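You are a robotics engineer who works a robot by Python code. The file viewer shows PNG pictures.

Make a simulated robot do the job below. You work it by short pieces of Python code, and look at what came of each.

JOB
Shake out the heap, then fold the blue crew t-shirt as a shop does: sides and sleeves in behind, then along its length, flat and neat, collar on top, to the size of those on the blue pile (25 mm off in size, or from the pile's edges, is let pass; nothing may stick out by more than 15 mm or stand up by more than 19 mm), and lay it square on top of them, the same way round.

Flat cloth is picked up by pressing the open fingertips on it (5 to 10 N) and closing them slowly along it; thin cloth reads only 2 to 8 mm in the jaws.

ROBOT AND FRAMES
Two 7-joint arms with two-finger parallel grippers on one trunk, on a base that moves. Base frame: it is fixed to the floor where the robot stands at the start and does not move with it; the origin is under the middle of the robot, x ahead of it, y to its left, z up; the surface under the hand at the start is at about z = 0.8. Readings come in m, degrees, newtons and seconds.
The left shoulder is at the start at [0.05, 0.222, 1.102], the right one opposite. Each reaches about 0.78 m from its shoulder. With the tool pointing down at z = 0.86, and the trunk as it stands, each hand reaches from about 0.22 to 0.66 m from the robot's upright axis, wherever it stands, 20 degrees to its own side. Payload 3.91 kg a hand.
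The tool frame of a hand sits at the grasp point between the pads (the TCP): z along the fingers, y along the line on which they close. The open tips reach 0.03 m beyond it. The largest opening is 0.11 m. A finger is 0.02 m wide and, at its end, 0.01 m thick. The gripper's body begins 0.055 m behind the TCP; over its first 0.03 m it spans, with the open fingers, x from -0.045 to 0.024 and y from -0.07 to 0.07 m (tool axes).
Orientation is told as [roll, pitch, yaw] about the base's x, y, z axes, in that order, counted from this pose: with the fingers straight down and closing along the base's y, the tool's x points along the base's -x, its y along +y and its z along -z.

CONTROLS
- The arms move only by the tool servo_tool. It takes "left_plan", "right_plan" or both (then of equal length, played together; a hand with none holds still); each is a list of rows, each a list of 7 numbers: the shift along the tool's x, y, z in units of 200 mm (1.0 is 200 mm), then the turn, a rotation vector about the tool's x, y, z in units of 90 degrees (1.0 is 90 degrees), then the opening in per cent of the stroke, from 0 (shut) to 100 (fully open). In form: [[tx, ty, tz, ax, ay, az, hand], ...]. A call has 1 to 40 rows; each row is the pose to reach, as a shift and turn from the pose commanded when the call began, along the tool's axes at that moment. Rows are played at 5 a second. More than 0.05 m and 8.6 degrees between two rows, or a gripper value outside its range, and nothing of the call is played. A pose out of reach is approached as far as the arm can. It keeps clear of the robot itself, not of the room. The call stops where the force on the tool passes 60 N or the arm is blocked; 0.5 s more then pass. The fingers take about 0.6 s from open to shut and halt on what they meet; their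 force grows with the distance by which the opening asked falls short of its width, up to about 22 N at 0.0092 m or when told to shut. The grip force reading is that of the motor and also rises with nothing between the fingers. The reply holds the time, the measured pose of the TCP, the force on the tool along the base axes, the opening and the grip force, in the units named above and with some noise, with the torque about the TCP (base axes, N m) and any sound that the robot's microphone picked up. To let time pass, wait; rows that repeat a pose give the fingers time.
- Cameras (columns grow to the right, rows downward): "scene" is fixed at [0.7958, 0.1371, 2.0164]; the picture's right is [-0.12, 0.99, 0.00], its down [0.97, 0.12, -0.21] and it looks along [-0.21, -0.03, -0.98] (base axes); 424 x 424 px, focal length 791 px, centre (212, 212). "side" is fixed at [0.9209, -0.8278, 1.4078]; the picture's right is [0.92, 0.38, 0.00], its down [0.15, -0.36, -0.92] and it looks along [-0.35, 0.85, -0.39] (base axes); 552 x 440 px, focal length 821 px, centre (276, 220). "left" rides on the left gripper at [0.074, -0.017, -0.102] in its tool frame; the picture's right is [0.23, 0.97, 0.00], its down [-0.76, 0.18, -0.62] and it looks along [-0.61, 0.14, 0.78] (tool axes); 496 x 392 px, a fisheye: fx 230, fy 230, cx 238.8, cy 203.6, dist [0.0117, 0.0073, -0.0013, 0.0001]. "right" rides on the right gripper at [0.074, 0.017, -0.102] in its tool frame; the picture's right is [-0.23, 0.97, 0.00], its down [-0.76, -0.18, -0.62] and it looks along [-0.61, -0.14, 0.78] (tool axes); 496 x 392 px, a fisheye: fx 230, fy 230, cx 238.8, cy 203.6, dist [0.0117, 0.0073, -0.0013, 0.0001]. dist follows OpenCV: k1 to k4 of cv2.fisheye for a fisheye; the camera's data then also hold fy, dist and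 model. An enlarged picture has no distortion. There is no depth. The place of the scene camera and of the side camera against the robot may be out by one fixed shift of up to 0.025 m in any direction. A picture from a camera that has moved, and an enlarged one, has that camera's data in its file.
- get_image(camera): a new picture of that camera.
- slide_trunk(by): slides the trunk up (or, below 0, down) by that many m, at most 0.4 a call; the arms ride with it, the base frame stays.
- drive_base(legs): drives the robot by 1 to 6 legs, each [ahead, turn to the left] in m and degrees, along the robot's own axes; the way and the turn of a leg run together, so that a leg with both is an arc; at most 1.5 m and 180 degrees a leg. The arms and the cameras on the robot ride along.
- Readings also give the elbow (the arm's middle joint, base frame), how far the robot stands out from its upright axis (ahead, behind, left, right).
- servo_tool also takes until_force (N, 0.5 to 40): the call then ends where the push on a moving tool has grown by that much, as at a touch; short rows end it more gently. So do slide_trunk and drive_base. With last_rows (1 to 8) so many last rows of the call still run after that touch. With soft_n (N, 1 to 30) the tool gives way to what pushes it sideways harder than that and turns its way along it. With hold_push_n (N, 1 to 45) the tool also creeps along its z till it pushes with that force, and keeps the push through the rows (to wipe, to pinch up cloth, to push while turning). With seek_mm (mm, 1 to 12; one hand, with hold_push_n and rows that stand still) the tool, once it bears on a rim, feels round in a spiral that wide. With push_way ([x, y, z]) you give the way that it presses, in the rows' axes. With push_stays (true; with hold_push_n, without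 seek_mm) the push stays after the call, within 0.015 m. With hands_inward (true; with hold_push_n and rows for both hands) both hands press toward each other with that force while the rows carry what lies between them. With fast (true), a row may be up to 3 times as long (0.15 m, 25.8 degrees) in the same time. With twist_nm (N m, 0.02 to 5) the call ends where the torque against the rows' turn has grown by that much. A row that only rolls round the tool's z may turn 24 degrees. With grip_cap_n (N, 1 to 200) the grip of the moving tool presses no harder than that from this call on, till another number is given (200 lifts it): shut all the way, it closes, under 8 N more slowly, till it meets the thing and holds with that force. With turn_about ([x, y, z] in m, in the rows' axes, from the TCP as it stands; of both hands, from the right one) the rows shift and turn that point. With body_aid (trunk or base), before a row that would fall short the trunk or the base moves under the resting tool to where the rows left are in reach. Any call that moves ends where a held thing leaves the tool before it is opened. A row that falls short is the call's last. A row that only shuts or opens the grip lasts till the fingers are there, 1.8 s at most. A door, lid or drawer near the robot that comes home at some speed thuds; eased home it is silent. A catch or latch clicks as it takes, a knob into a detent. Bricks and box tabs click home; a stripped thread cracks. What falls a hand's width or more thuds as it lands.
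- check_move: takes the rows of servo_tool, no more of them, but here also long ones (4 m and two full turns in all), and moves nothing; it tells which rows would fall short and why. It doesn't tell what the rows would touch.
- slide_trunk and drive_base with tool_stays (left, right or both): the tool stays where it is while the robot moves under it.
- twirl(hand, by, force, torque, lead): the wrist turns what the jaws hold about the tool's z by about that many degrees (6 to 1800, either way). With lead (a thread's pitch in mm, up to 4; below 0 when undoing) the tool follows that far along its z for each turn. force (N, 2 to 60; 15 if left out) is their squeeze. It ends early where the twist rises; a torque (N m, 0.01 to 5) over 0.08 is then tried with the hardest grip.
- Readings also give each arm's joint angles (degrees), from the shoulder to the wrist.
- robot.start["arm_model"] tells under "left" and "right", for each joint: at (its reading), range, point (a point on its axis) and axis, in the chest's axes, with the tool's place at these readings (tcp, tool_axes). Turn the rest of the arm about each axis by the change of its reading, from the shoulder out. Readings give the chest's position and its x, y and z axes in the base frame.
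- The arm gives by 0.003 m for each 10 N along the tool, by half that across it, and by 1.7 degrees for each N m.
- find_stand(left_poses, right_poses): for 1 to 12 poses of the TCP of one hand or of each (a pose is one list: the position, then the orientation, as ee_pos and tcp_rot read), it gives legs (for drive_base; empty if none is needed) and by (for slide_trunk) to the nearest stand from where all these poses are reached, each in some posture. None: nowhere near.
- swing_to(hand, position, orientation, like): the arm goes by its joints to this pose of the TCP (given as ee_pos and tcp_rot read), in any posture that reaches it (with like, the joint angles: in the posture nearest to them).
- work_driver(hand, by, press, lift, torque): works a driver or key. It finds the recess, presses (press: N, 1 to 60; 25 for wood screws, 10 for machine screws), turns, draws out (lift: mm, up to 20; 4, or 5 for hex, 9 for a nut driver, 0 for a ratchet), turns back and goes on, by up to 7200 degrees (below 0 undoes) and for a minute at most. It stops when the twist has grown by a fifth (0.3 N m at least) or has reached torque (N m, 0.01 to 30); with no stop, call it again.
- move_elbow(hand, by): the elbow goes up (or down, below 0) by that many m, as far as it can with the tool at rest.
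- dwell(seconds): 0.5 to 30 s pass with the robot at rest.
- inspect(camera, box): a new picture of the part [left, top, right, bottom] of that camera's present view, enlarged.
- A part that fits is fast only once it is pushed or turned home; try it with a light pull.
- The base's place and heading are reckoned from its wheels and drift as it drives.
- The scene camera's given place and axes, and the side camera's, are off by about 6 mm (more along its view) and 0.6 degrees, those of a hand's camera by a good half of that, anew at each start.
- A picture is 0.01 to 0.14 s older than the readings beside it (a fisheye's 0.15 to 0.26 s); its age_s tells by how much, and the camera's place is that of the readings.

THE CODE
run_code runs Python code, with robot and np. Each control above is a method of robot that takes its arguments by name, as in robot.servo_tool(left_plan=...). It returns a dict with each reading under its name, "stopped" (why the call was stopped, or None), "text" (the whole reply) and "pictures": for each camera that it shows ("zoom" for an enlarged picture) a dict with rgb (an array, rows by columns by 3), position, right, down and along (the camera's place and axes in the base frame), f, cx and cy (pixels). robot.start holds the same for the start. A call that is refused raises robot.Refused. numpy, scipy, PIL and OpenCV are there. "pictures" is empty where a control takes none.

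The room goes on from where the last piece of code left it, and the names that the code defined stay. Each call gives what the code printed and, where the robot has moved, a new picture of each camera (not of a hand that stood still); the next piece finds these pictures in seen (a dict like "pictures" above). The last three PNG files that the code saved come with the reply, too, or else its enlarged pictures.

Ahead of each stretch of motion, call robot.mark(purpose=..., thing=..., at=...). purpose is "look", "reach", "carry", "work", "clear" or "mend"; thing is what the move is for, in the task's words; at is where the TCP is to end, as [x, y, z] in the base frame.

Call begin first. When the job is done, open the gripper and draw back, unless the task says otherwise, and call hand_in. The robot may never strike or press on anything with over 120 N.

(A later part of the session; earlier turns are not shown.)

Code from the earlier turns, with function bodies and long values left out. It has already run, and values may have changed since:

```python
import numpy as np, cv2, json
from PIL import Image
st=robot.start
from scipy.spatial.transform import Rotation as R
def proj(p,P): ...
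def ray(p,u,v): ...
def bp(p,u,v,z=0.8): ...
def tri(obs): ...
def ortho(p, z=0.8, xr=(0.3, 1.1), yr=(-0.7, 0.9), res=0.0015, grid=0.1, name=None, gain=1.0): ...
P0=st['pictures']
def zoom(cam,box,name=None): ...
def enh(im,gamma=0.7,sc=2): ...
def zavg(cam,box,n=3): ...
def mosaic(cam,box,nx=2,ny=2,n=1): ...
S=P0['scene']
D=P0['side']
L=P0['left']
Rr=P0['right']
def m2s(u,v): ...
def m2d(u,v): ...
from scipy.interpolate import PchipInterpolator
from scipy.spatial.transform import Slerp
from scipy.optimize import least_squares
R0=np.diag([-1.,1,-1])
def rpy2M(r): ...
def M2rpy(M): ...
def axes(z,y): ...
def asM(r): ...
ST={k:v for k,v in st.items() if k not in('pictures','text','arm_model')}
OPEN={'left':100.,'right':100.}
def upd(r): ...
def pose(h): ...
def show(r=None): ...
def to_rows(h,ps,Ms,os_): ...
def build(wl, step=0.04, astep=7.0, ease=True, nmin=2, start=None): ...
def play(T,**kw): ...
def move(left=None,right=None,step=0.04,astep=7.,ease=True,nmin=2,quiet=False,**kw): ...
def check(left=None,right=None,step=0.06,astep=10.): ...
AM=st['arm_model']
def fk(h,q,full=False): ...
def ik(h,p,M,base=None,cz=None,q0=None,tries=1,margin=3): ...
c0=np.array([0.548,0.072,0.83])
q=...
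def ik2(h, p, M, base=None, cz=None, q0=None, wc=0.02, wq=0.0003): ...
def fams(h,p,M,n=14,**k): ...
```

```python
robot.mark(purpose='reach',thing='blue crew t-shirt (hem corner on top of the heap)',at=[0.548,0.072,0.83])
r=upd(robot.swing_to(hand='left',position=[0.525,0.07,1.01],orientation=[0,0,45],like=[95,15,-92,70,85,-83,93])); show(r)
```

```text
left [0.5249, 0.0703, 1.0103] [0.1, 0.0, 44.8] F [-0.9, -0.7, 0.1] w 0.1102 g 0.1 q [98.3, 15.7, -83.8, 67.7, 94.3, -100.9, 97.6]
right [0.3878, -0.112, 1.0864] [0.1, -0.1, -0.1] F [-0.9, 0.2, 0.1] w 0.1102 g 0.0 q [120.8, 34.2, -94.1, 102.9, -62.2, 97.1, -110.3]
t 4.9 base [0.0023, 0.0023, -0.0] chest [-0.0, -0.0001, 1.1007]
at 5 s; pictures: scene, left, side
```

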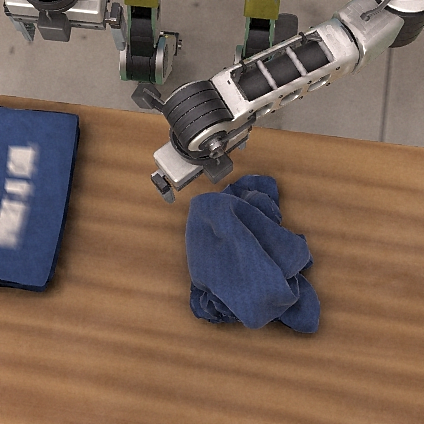

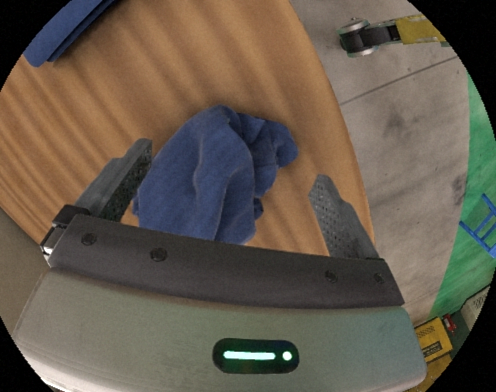

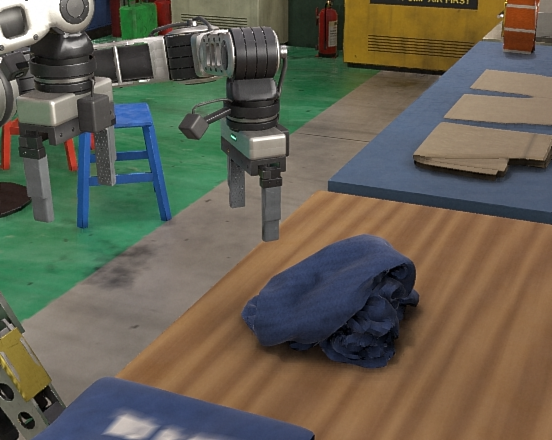

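```python
def tips(h,pM=None,w=None):
    p,M=pose(h) if pM is None else pM; w=ST[h+'_gripper_width'] if w is None else w; out=[]
    for s in(-1,1):
        for dx,dy in((-.01,0),(.01,0),(.01,.01),(-.01,.01)):
            out.append(p+M@np.array([dx,s*(w/2+dy),0.03]))
    return np.array(out)
def mark_pts(p,pts,sc=2,col=(255,0,0),im=None,gamma=0.8):
    im=enh(p['rgb'],gamma,sc) if im is None else im
    for u,v in proj(p,pts): cv2.circle(im,(int(round((u+.5)*sc-.5)),int(round((v+.5)*sc-.5))),2,col,-1)
    return im
P1=dict(seen)
a=zoom('side',[200,170,300,250]); b=zoom('scene',[135,150,215,230]); c=zoom('left',[150,80,310,240])
allt=np.vstack([tips('left'),tips('right')])
Image.fromarray(np.hstack([mark_pts(a,allt,1.5)[:636],mark_pts(b,allt,1.5)])).save('z1.png')
Image.fromarray(enh(c['rgb']*1.2,0.8,1.7)).save('z2.png')
a2=zoom('side',[20,150,120,230]); b2=zoom('scene',[0,0,130,130])
Image.fromarray(np.hstack([mark_pts(a2,allt,1.5)[:636],mark_pts(b2,allt,1.5)])).save('z3.png')
```

```text
at 5 s; pictures: z1.png, z2.png, z3.png
```

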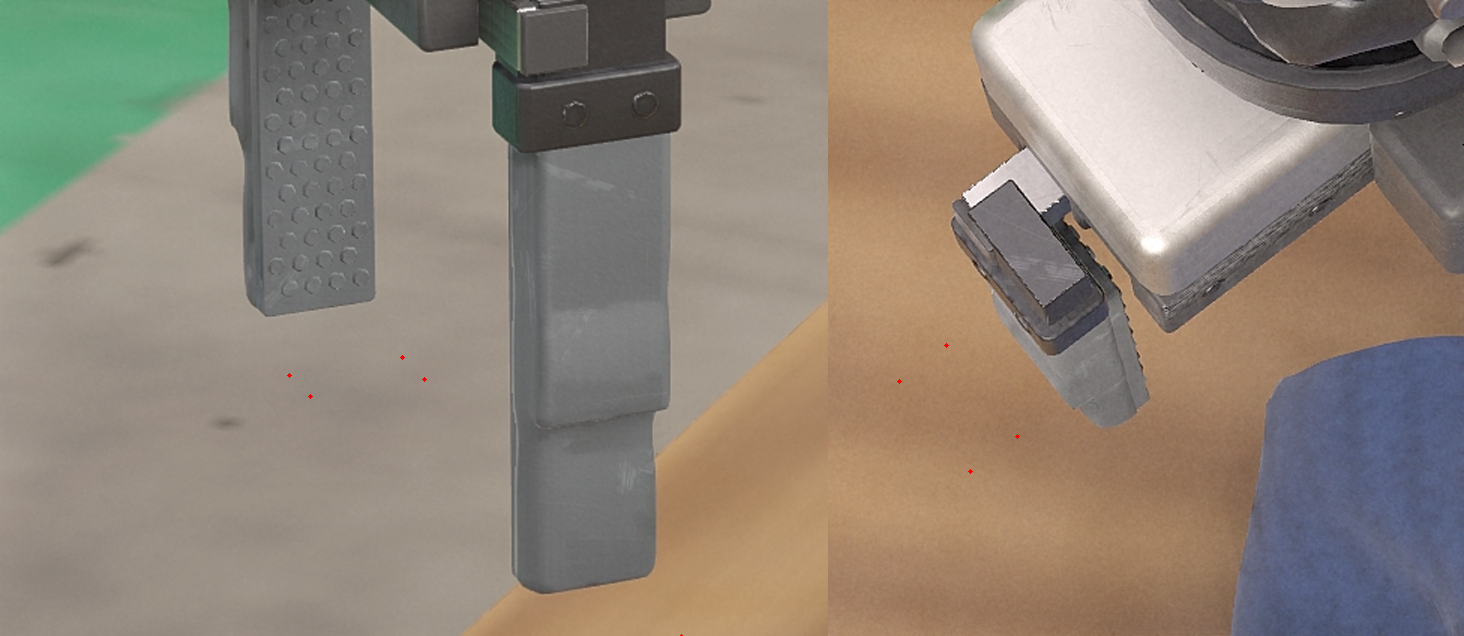

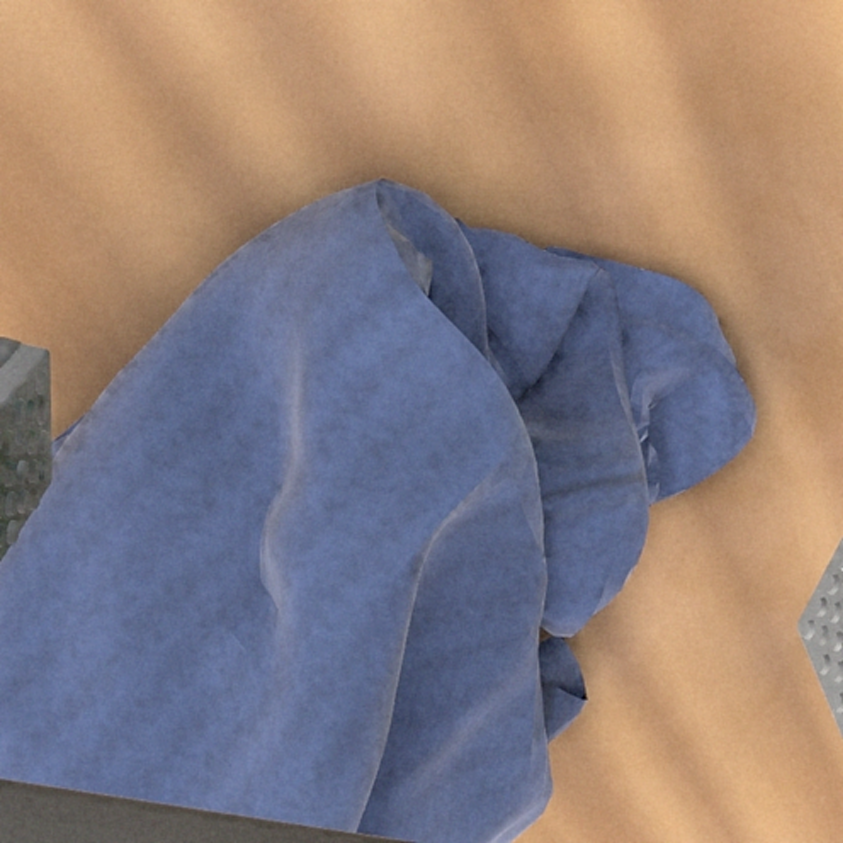

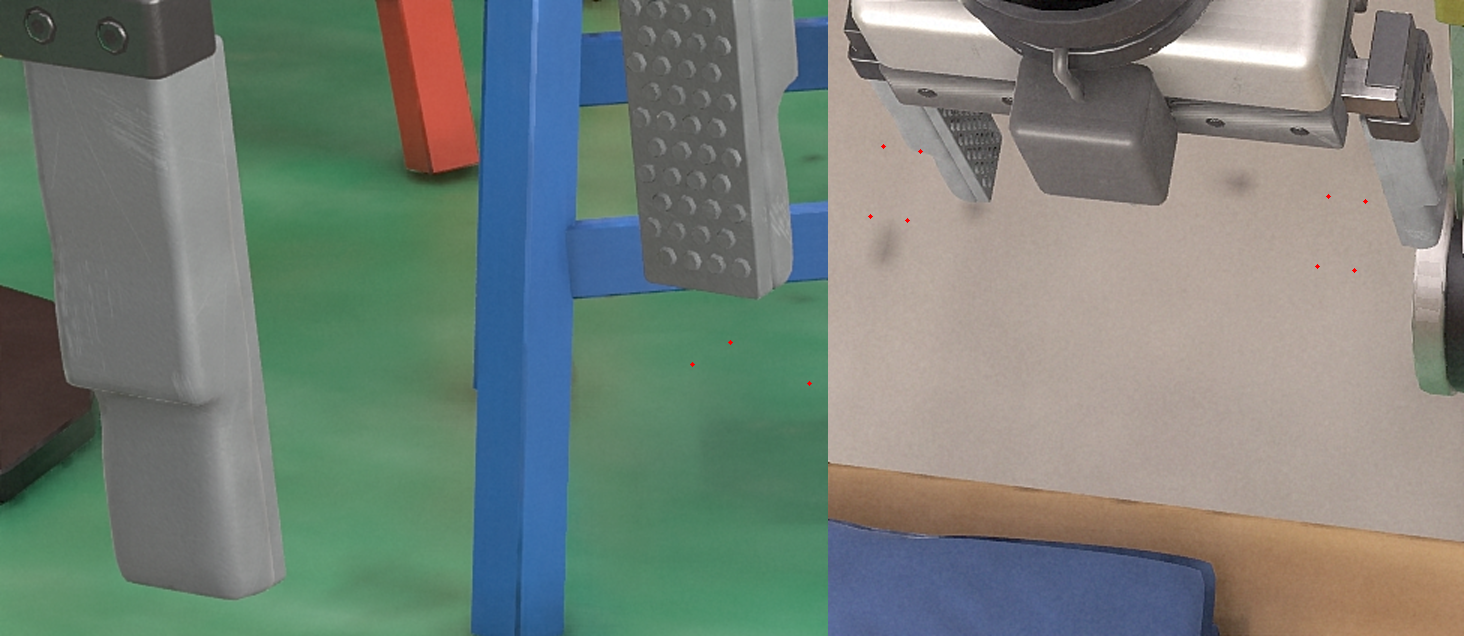

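```python
tl=tips('left'); tr=tips('right')
def nearest(p,pts,uv,sc=1.5):
    q=(proj(p,pts)+.5)*sc-.5; return pts[np.argmin(np.linalg.norm(q-uv,axis=1))]
def un(u,v,sc=1.5): return ((u+.5)/sc-.5,(v+.5)/sc-.5)
CAL={'side':[],'scene':[]}
def addc(cam,p,pts,pred,obs,sc=1.5): CAL[cam].append(({k:v for k,v in p.items() if k!='rgb'},nearest(p,pts,pred,sc),un(*obs,sc)))
addc('side',a,tl,(311,396),(265,316)); addc('side',a,tl,(424,379),(375,300))
addc('side',a2,tr,(692,364),(645,281)); addc('side',a2,tr,(809,383),(758,298))
CAL['side'].append((a,tl[2] if proj(a,tl[2])[0,0]>proj(a,tl[3])[0,0] else tl[3],un(655,577)))
CAL['side'].append((a2,tr[2] if proj(a2,tr[2])[0,0]<proj(a2,tr[3])[0,0] else tr[3],un(117,584)))
addc('scene',b,tl,(1017-828,436),(1150-828,403)); addc('scene',b,tl,(970-828,471),(1108-828,433))
addc('scene',b2,tr,(907-828,220),(991-828,202)); addc('scene',b2,tr,(1354-828,270),(1438-828,249))
def adj(p,x):
    q=dict(p); Q=R.from_rotvec(x[3:6]).as_matrix(); q['position']=np.array(p['position'])+x[:3]
    for k in('right','down','along'): q[k]=Q@np.array(p[k])
    return q
cs=m2s(108,148); cd=m2d(150,712); cl=un(380,180,1.7)
def res(x):
    sh=x[:3]; xs=np.r_[x[3:6]+sh,x[6:9]]; xd=np.r_[x[9:12]+sh,x[12:15]]; o=[]
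    for cam,xx in(('scene',xs),('side',xd)):
        for p,X,uv in CAL[cam]: o+=list((proj(adj(p,xx),X)[0]-uv)/p['f']/0.001)
    A=x[15:18];B=x[18:21]
    for p,uv,X,sg in[(adj(S,xs),(78.5,115.5),A,.003),(adj(D,xd),(105,377),A,.004),(Rr,(226,129),A,.008),(L,(15.5,106),A,.008),(adj(S,xs),cs,B,.002),(adj(D,xd),cd,B,.003),(c,cl,B,.008)]:
        o+=list((proj(p,X)[0]-uv)/p['f']/sg)
    return np.r_[o,sh/.015,x[3:6]/.005,x[9:12]/.005,x[6:9]/.007,x[12:15]/.007]
s=least_squares(res,np.r_[np.zeros(15),.42,-.14,.857,.53,.06,.82]); x=s.x
XC={'scene':np.r_[x[3:6]+x[:3],x[6:9]],'side':np.r_[x[9:12]+x[:3],x[12:15]]}
print(XC,x[15:],np.round(s.fun,1))
def C(p):
    for cam in XC:
        if np.allclose(p['position'],P0[cam]['position'],atol=1e-4): return adj(p,XC[cam])
    return p
print(tri([(C(S),*m2s(760,835)),(C(D),*m2d(1060,480))]))
print([bp(C(S),u,v) for u,v in[(0,95),(423,147)]],bp(C(D),325,191))
```

```text
{'scene': array([ 0.0026, -0.0117,  0.0023, -0.0096, -0.0069, -0.0006]), 'side': array([ 0.005 , -0.0022, -0.0064, -0.0043, -0.0022, -0.0037])} [ 0.4271 -0.1423  0.8519  0.539   0.0516  0.8177] [ 0.3 -1.  -0.5 -0.1  0.2 -0.4 -0.3 -0.1 -0.3  0.4  0.3  0.2 -0.5  0.1  0.1  0.3  0.3  0.4  0.4 -0.3 -0.8 -0.1  0.5 -0.7 -0.3 -0.2  0.8 -0.1  1.   3.5 -1.
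 -2.4  0.8 -2.4  0.2 -0.4 -0.1 -0.2 -1.   0.8  0.3  0.9 -0.9 -1.4 -1.  -0.1 -0.6 -0.3 -0.5]
(array([0.7098, 0.2636, 0.7978]), [np.float64(0.0004673804354747368), np.float64(0.0004705964438568432)])
[array([ 0.3905, -0.2836,  0.8   ]), array([0.3998, 0.405 , 0.8   ])] [0.4235 0.6608 0.8   ]
at 5 s; pictures: none, as the robot has not moved
```

```python
g=np.array([0.554,0.066,0.826])
r=move(left=[(g+[-0.004,-0.002,0.07],[0,0,45],60),(g+[0,0,0.022],None,58)],quiet=True)
r=move(left=[(g,None,58)],step=0.006,ease=False,until_force=5)
```

```text
STOPPED: stopped in row 4 (left hand): the force on the tool changed by as much as was asked; the commanded pose now lies on the row's line, as far along as the tool got
left joints allow a turn about the tool's z of: [260.0, -80.0] | stopped in row 4 (left hand): the force on the tool changed by as much as was asked; the commanded pose now lies on the row's line, as far along as the tool got
left [0.5538, 0.0659, 0.8374] [0.1, -0.3, 45.2] F [-1.5, -1.1, 3.6] w 0.0629 g 0.0 q [82.6, 11.1, -92.0, 57.5, 85.4, -83.3, 92.1]
right [0.3876, -0.1121, 1.0862] [0.1, 0.0, -0.1] F [-1.0, 0.1, 0.2] w 0.1102 g 0.0 q [120.7, 34.2, -94.2, 103.1, -62.3, 97.0, -110.3]
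t 8.1 base [0.0023, 0.0023, -0.0] chest [-0.0002, -0.0001, 1.1016]
at 8 s; pictures: scene, left, side
```

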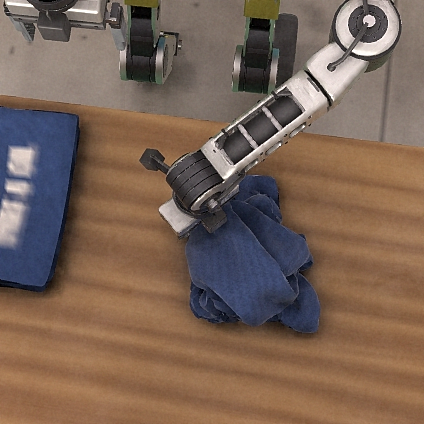

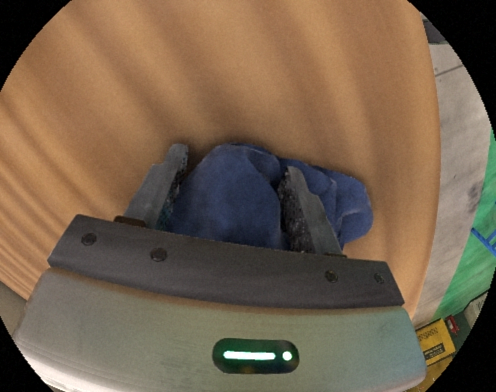

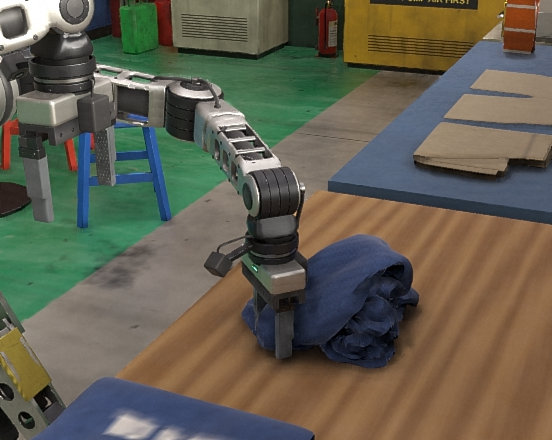

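```python
c=zoom('left',[150,110,340,260]); Image.fromarray(enh(c['rgb']*1.4,0.8,1.7)).save('z1.png')
c=zoom('side',[225,270,345,380]); Image.fromarray(enh(c['rgb']*1.4,0.8,1.5)).save('z2.png')
```

```text
at 8 s; pictures: z1.png, z2.png
```

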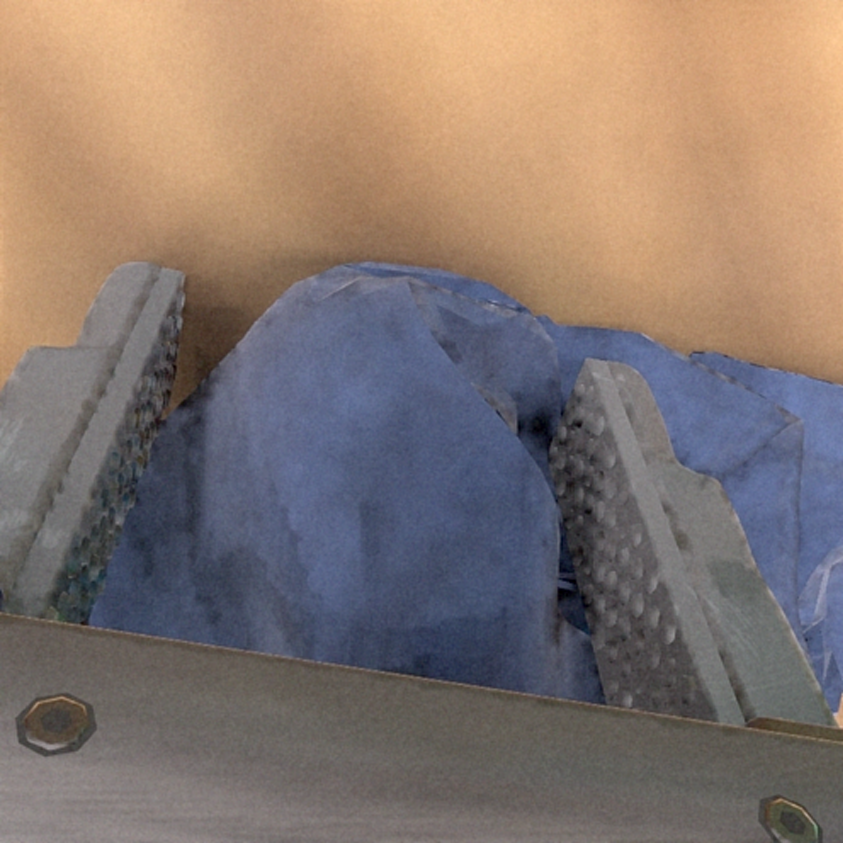

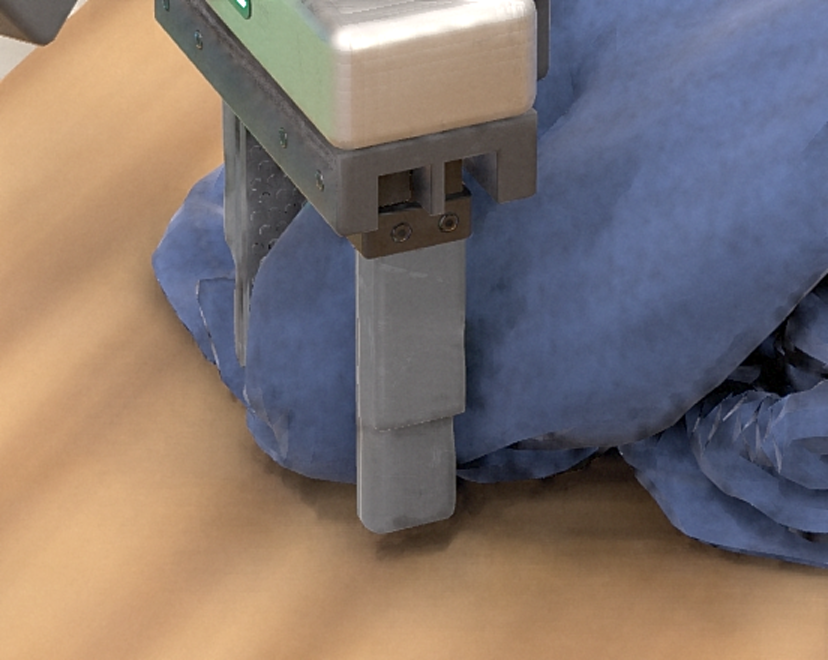

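```python
p,M=pose('left')
r=play({'left':([p+[0,0,.004],p+[0,0,.006],p+[0,0,.006],p+[0,0,.006],p+[0,0,.006]],[M]*5,[55,35,15,0,0])}); show(r)
robot.mark(purpose='work',thing='blue crew t-shirt (lift it out of the heap by its corner)',at=[0.5,0.14,1.62])
r=move(left=[([0.55,0.075,0.95],[0,-5,40],0),([0.54,0.1,1.12],[0,-30,15],0)])
```

```text
left joints allow a turn about the tool's z of: [260.0, -80.0]
left [0.554, 0.0663, 0.8425] [-0.1, -0.1, 45.2] F [-0.3, -0.8, -0.3] w 0.0088 g 3.8 q [83.0, 11.4, -91.6, 57.9, 85.6, -83.8, 92.1]
right [0.3877, -0.1121, 1.0863] [0.1, 0.0, -0.1] F [-1.0, 0.1, 0.2] w 0.1102 g 0.0 q [120.7, 34.2, -94.2, 103.1, -62.3, 97.0, -110.3]
t 15.2 base [0.0023, 0.0023, -0.0] chest [-0.0001, 0.0, 1.1016]
left joints allow a turn about the tool's z of: [240.0, -100.0]
left [0.5402, 0.1003, 1.1201] [0.2, -29.9, 15.0] F [-0.2, -0.3, -0.4] w 0.0082 g 4.1 q [112.0, 22.5, -86.3, 83.8, 79.8, -97.0, 73.9]
right [0.3878, -0.1121, 1.0862] [0.1, 0.0, -0.1] F [-1.1, 0.5, 0.2] w 0.1102 g 0.1 q [120.6, 34.2, -94.2, 103.1, -62.3, 96.9, -110.2]
t 17.6 base [0.0023, 0.0023, -0.0] chest [0.0, 0.0, 1.1022]
at 18 s; pictures: scene, left, side
```

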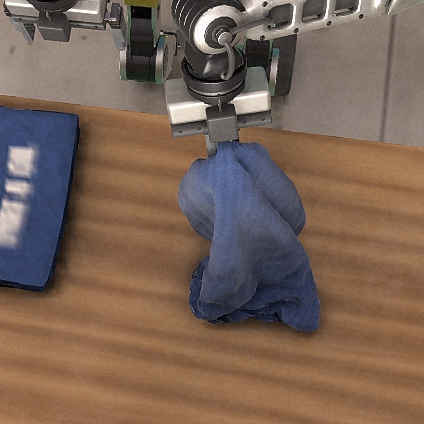

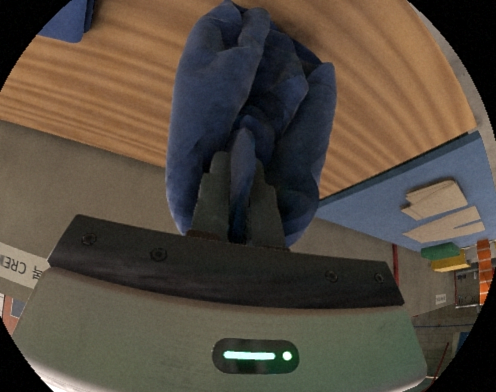

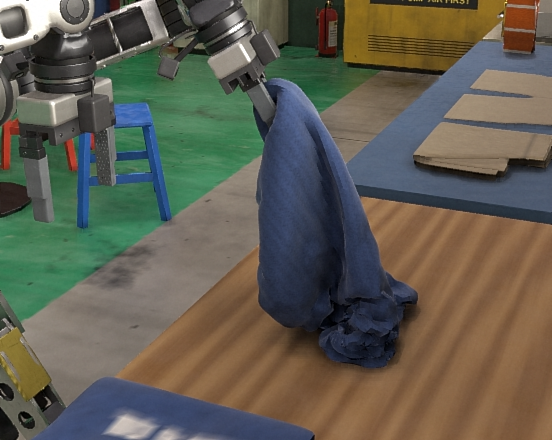

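```python
def zx(z,x):
    z=np.array(z,float); z/=np.linalg.norm(z); x=np.array(x,float); x=x-z*(x@z); x/=np.linalg.norm(x)
    return np.stack([x,np.cross(z,x),z],1)
r=upd(robot.slide_trunk(by=0.12)); show(r)
W=[([0.55,0.12,1.45],zx([0.9,-0.1,-0.45],[-0.2,0.8,-0.4]),0),([0.55,0.14,1.70],zx([1,-0.15,0.15],[0,0.8,0.6]),0)]
rr=check(left=W)
if 'short' not in rr['text']: r=move(left=W)
```

```text
left [0.5412, 0.1, 1.2386] [0.2, -29.8, 15.1] F [-1.2, -0.2, 1.1] w 0.0085 g 3.4 q [112.5, 22.4, -86.9, 83.5, 80.3, -96.6, 73.9]
right [0.3887, -0.1123, 1.2052] [0.1, 0.0, -0.1] F [-1.2, -0.3, -0.8] w 0.1102 g 0.0 q [120.7, 34.2, -94.3, 103.0, -62.3, 96.9, -110.3]
t 20.3 base [0.0023, 0.0023, -0.0] chest [0.0003, -0.0, 1.2209]
16 rows: every row is in reach
left joints allow a turn about the tool's z of: [80.0, -280.0]
left [0.5479, 0.1413, 1.7009] [101.0, 37.0, -91.9] F [-1.9, -1.2, -1.6] w 0.0082 g 3.5 q [142.2, 18.2, -82.5, 48.7, 67.5, -51.3, -94.2]
right [0.3884, -0.1121, 1.206] [0.1, 0.0, -0.1] F [-1.2, -0.6, -0.9] w 0.1102 g 0.0 q [120.7, 34.2, -94.3, 103.0, -62.3, 96.8, -110.3]
t 26.1 base [0.0023, 0.0023, -0.0] chest [0.0002, -0.0, 1.2221]
at 26 s; pictures: scene, right, left, side
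```

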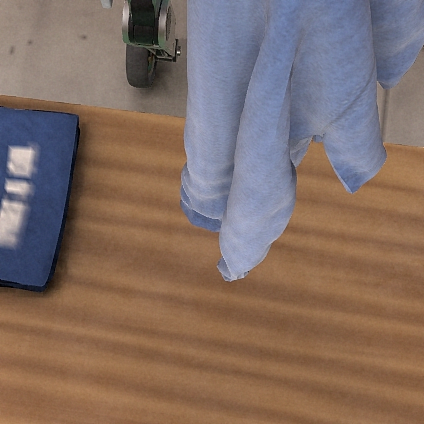

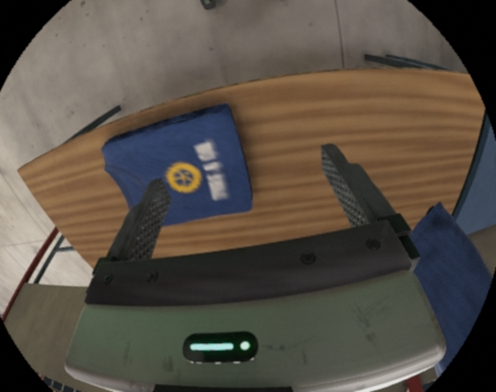

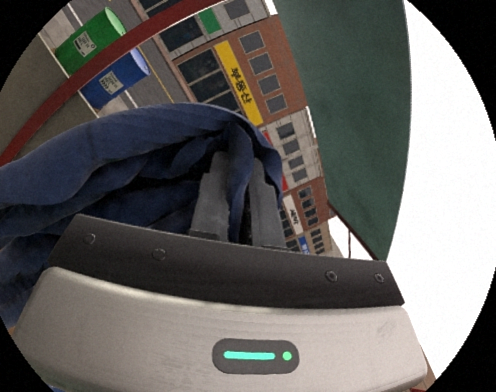

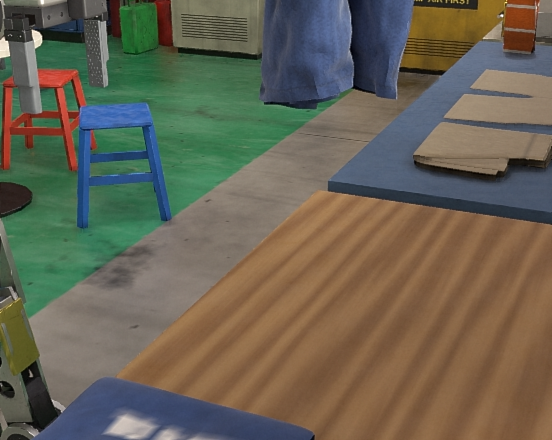

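```python
P2=dict(seen)
m=mosaic('scene',[144,0,424,280]); Image.fromarray(enh(m,1,1)).save('z1.png')
c=zoom('left',[0,70,300,300]); c2=zoom('left',[170,90,310,250]); Image.fromarray(np.hstack([enh(c['rgb']*1.5,0.7,1.5),enh(c2['rgb']*1.5,0.7,1.5)])).save('z2.png')
c=zoom('side',[250,0,420,135]); Image.fromarray(enh(c['rgb']*1.2,0.8,1.7)).save('z3.png')
PR1=P2['right']
```

```text
at 28 s; pictures: z1.png, z2.png, z3.png
```

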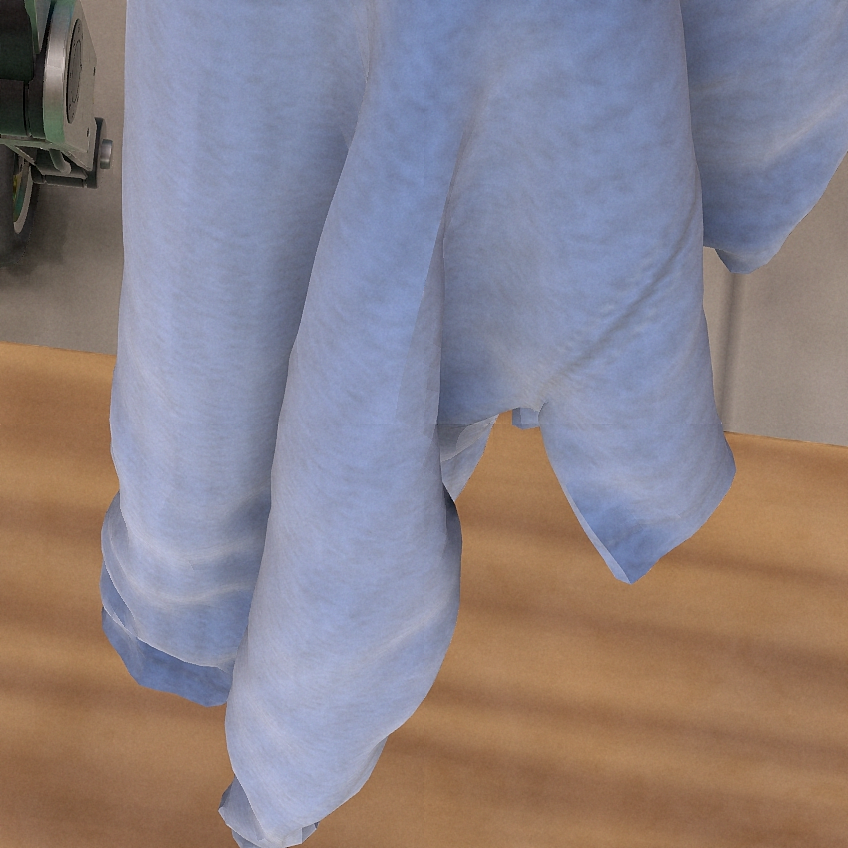

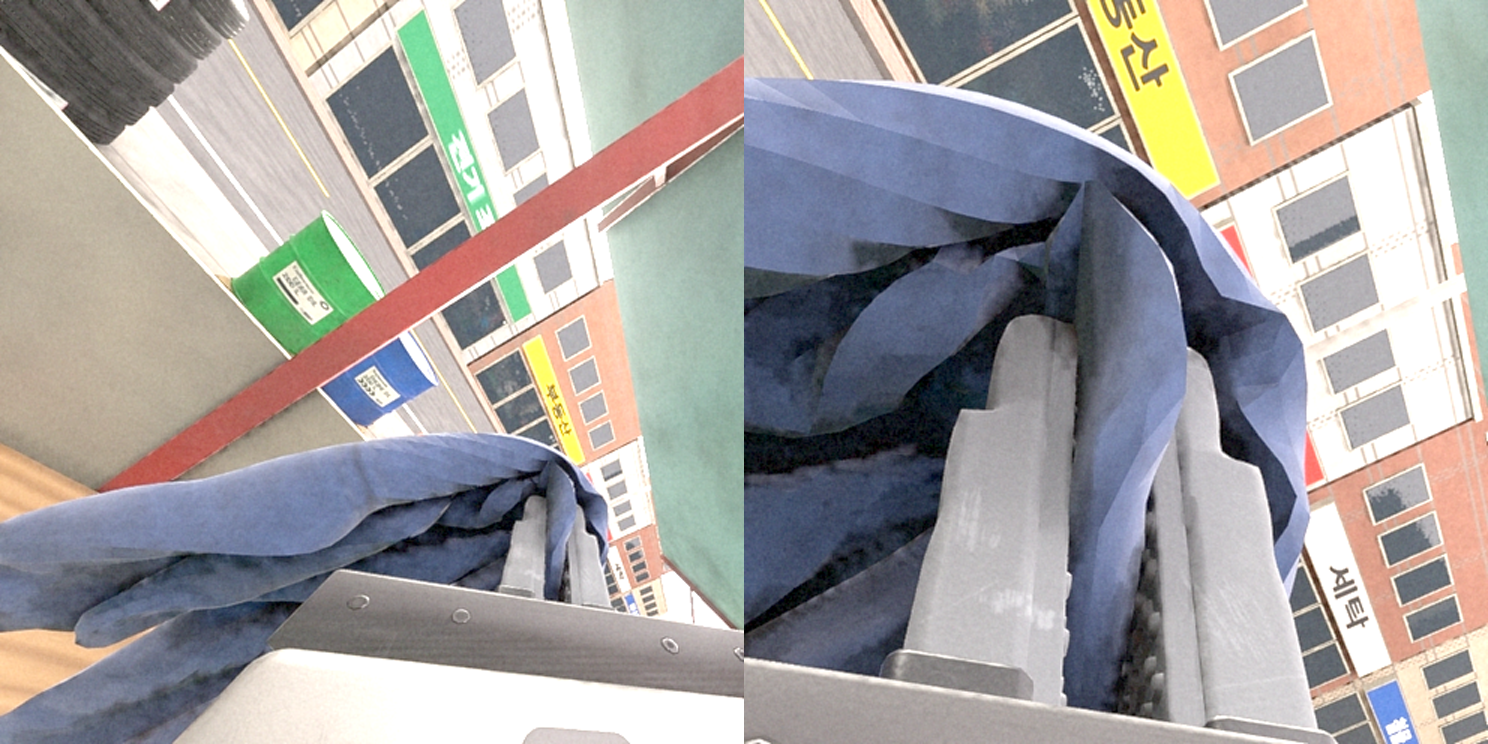

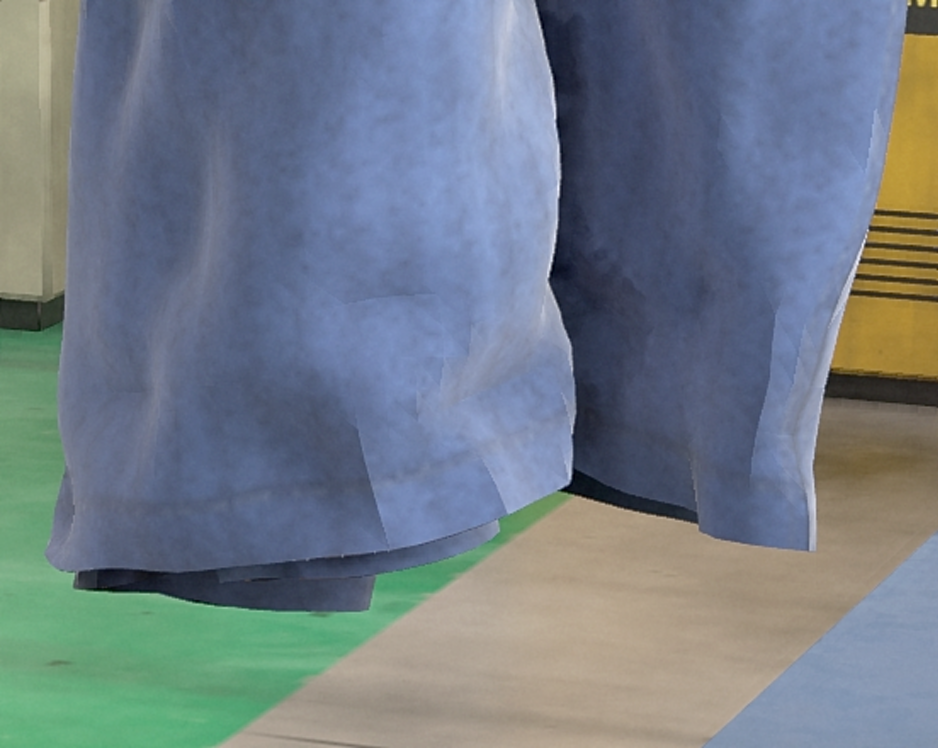

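```python
S2=C(P2['scene']);D2=C(P2['side'])
ms=lambda u,v:(144+u*280/848,v*280/848)
md=lambda u,v:(250+u*170/938,v*135/748)
for nm,s_,d_ in[('A',(262,848),(815,550)),('A2',(225,810),(700,535)),('front right',(228,700),(575,478)),('front left',(102,610),(50,565)),('in',(228,700),(370,610))]:
    print(nm,tri([(S2,*ms(*s_)),(D2,*md(*d_))]))
print(tri([(S2,*ms(630,582)),(P2['right'],441,202)]),tri([(D2,*md(50,565)),(P2['right'],441,202)]),tri([(D2,*md(370,610)),(P2['right'],441,202)]))
Mv=zx([0.62,0.78,0.1],[0,0,-1])
fams('right',[0.41,-0.14,1.10],Mv)
print(ik2('right',[0.41,-0.14,1.10],Mv))
check(right=[([0.41,-0.14,1.10],Mv,60)])
c=zoom('right',[376,180,496,380]); Image.fromarray(enh(c['rgb']*1.5,0.7,1.7)).save('z1.png')
```

```text
A (array([0.6922, 0.1245, 1.1482]), [np.float64(0.0016304195676111457), np.float64(0.0016306550650542382)])
A2 (array([0.6756, 0.1084, 1.1529]), [np.float64(0.0033921028927218983), np.float64(0.003392164430919362)])
front right (array([0.6422, 0.1063, 1.1638]), [np.float64(0.001810524231415191), np.float64(0.0018106870873396419)])
front left (array([0.5788, 0.0439, 1.1456]), [np.float64(0.030831046287368834), np.float64(0.030830935758317923)])
in (array([0.6173, 0.1002, 1.1292]), [np.float64(0.017136003187840018), np.float64(0.01713585038785879)])
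(array([0.5719, 0.2414, 1.0664]), [np.float64(0.024814574560208993), np.float64(0.02481363339944032)]) (array([0.5092, 0.1322, 1.1271]), [np.float64(0.0030228919273374614), np.float64(0.0030228476415926266)]) (array([0.5621, 0.1934, 1.0944]), [np.float64(0.009847517295322213), np.float64(0.009847296203879264)])
   right [  8.  67. -32. 129.  33.   8.  26.] elbow [ 0.08 -0.49 -0.12]
   right [ -5.  49. -10. 129. -70.  18. 121.] elbow [ 0.05 -0.44 -0.2 ]
   right [   9.   67.  -32.  129. -145.   -9. -156.] elbow [ 0.09 -0.49 -0.12]
   right [  62.   77.  -92.  129. -102.  -25.  168.] elbow [ 0.13 -0.51 -0.04]
   right [ -7.  27.   2. 129.  92. -40. -50.] elbow [ 0.04 -0.36 -0.27]
   right [ 31.  75. -59. 129.  69.  17.  -6.] elbow [ 0.11 -0.5  -0.08]
(array([   8.8489,   67.475 ,  -32.4238,  129.3424, -144.3689,   -8.6024, -156.919 ]), np.float64(6.43089474271596e-06))
11 rows: every row is in reach
at 28 s; pictures: scene, side, z1.png
```

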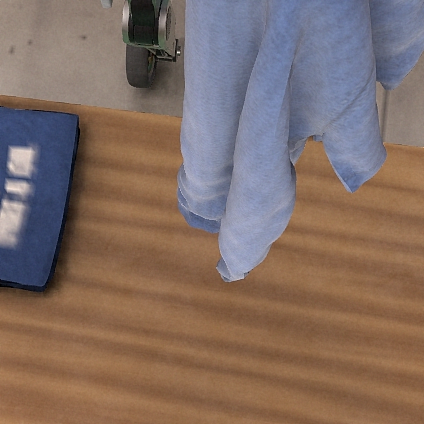

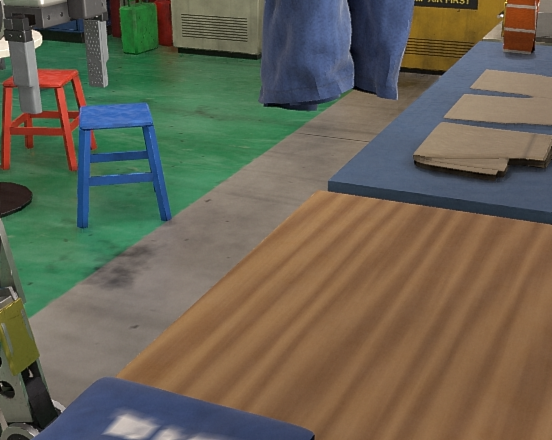

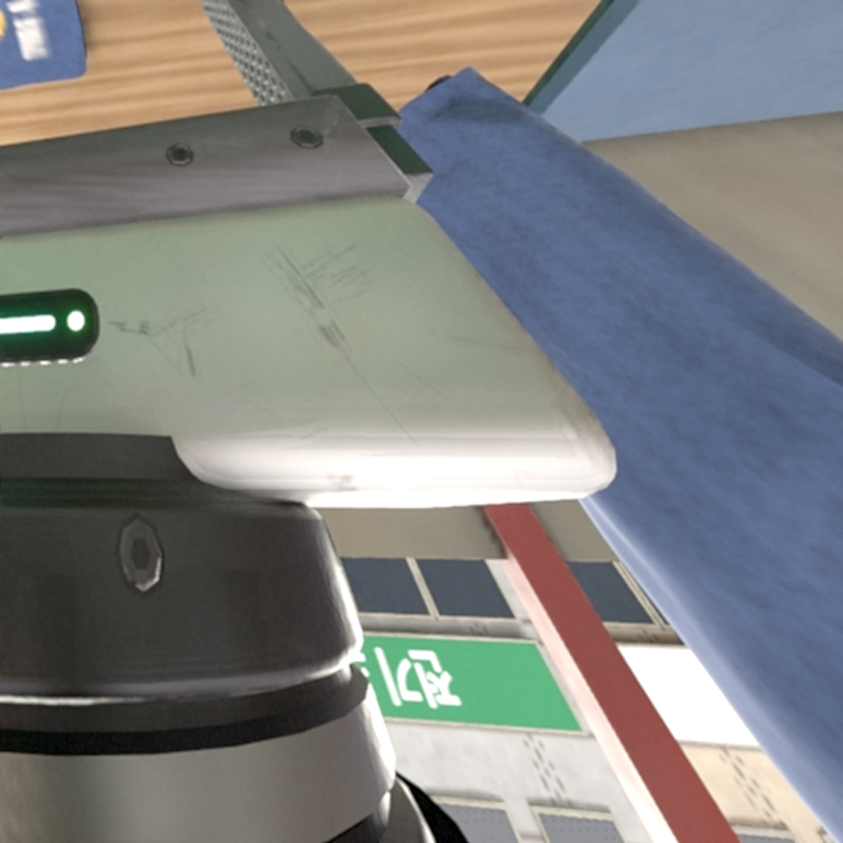

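```python
robot.mark(purpose='reach',thing='blue crew t-shirt (hanging hem corner)',at=[0.55,0.1,1.15])
r=upd(robot.swing_to(hand='right',position=[0.44,-0.13,1.07],orientation=[float(v) for v in M2rpy(zx([0.58,0.8,0.15],[0,0,-1]))],like=[20,65,-40,120,50,0,10])); show(r)
```

```text
left [0.5481, 0.1416, 1.7006] [100.9, 36.9, -91.9] F [-0.1, -1.8, 0.0] w 0.0082 g 3.7 q [142.2, 18.3, -82.5, 48.7, 67.5, -51.3, -94.1]
right [0.4396, -0.1302, 1.0696] [178.7, -81.2, -124.8] F [-0.7, -3.0, -0.7] w 0.1102 g 0.1 q [32.5, 65.0, -61.1, 117.5, 46.9, 20.6, 12.2]
t 31.4 base [0.0023, 0.0023, -0.0] chest [0.0001, -0.0, 1.2221]
at 31 s; pictures: scene, right, side
```

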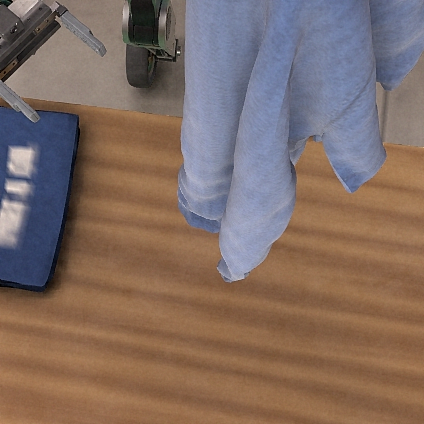

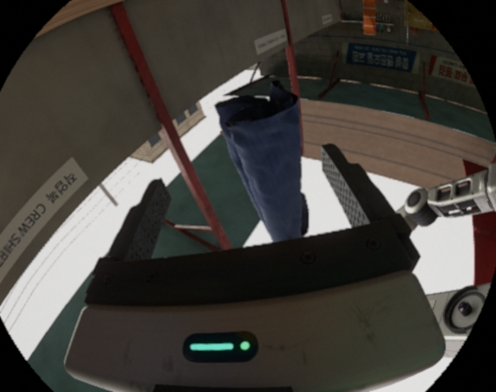

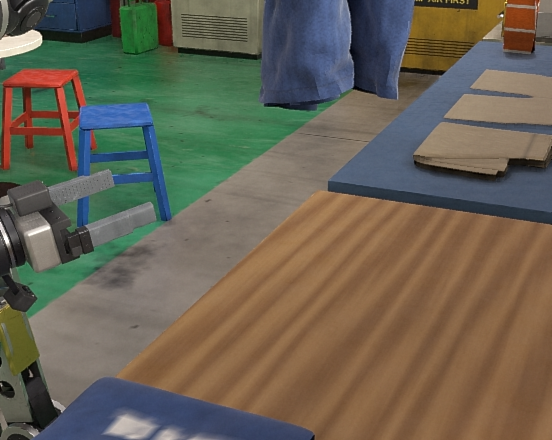

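```python
cA=zavg('right',[205,55,315,165],4); Image.fromarray(enh(cA['rgb']*2.0,0.6,2)[::-1,::-1]).save('z1.png')
cB=zavg('right',[175,65,355,245],3); Image.fromarray(enh(cB['rgb']*2.0,0.6,2)[::-1,::-1]).save('z2.png')
m=mosaic('scene',[170,160,300,290],n=2); Image.fromarray(enh(m,1.2,1)).save('z3.png')
```

```text
at 31 s; pictures: z1.png, z2.png, z3.png
```

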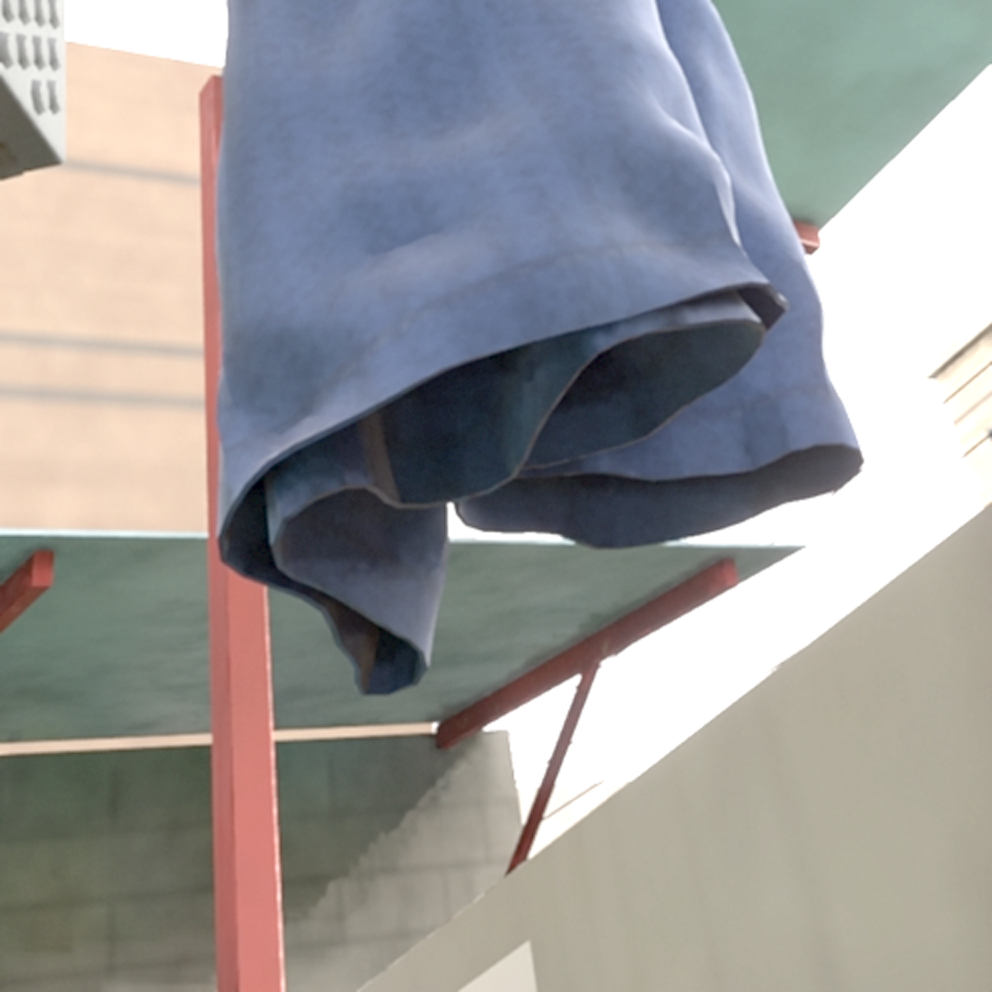

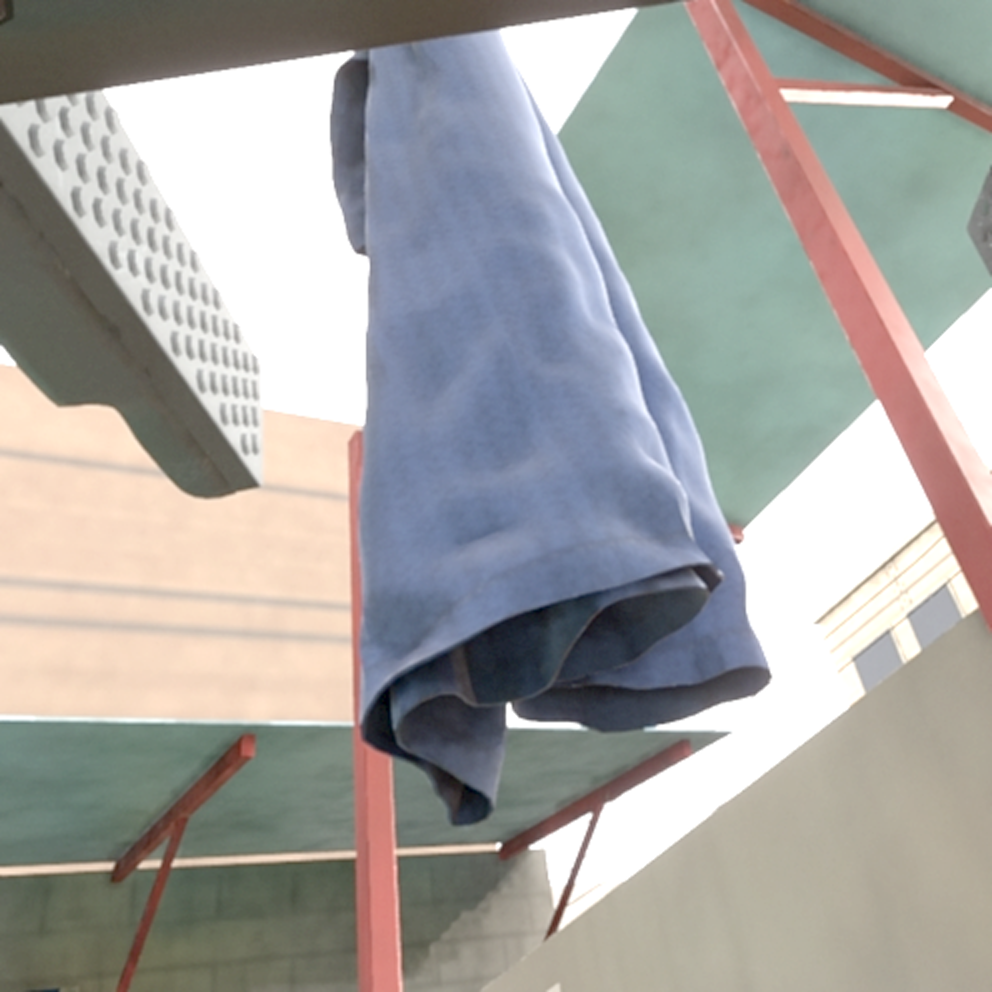

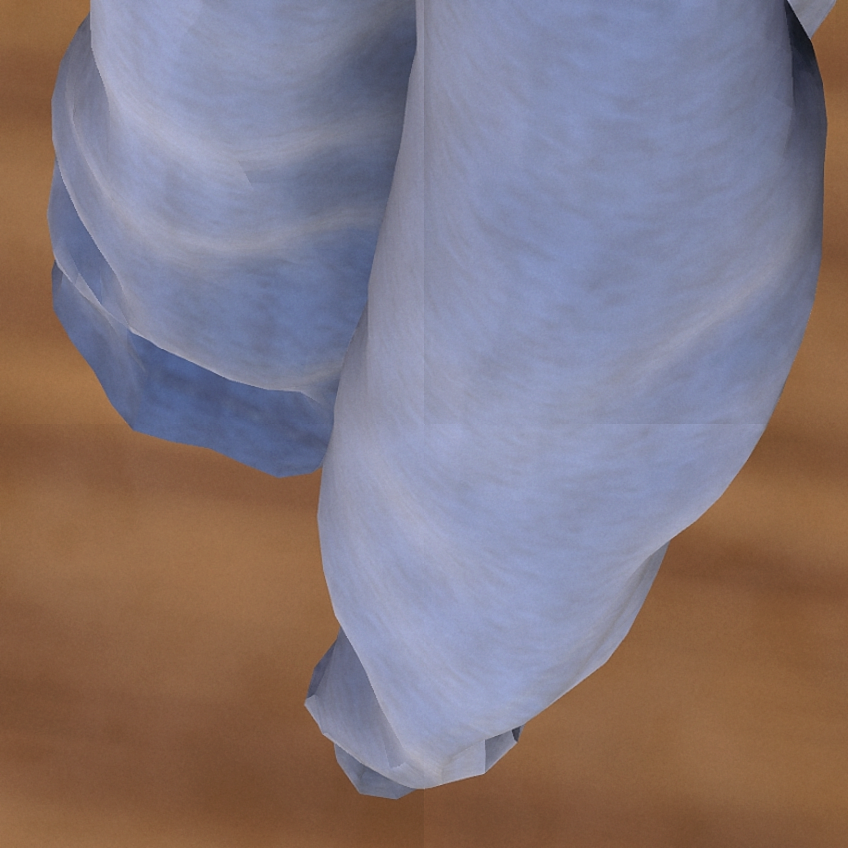

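```python
def stretch(im,lo=None,hi=None,sc=2):
    g=im.astype(float); m=(g[...,2]>g[...,0]*1.05)
    v=g.mean(2); lo=np.percentile(v[m],1) if lo is None else lo; hi=np.percentile(v[m],99.5) if hi is None else hi
    a=np.clip((g-lo*0.8)/(hi*1.25-lo*0.8),0,1)**0.75*255
    return cv2.resize(a.astype(np.uint8),None,fx=sc,fy=sc,interpolation=cv2.INTER_CUBIC)
d1=zavg('side',[335,20,435,110],4); Image.fromarray(stretch(d1['rgb'])).save('z1.png')
d2=zavg('right',[255,68,305,118],4); Image.fromarray(stretch(d2['rgb'])[::-1,::-1]).save('z2.png')
d3=zavg('right',[210,85,270,145],4); Image.fromarray(stretch(d3['rgb'])[::-1,::-1]).save('z3.png')
```

```text
at 31 s; pictures: z1.png, z2.png, z3.png
```

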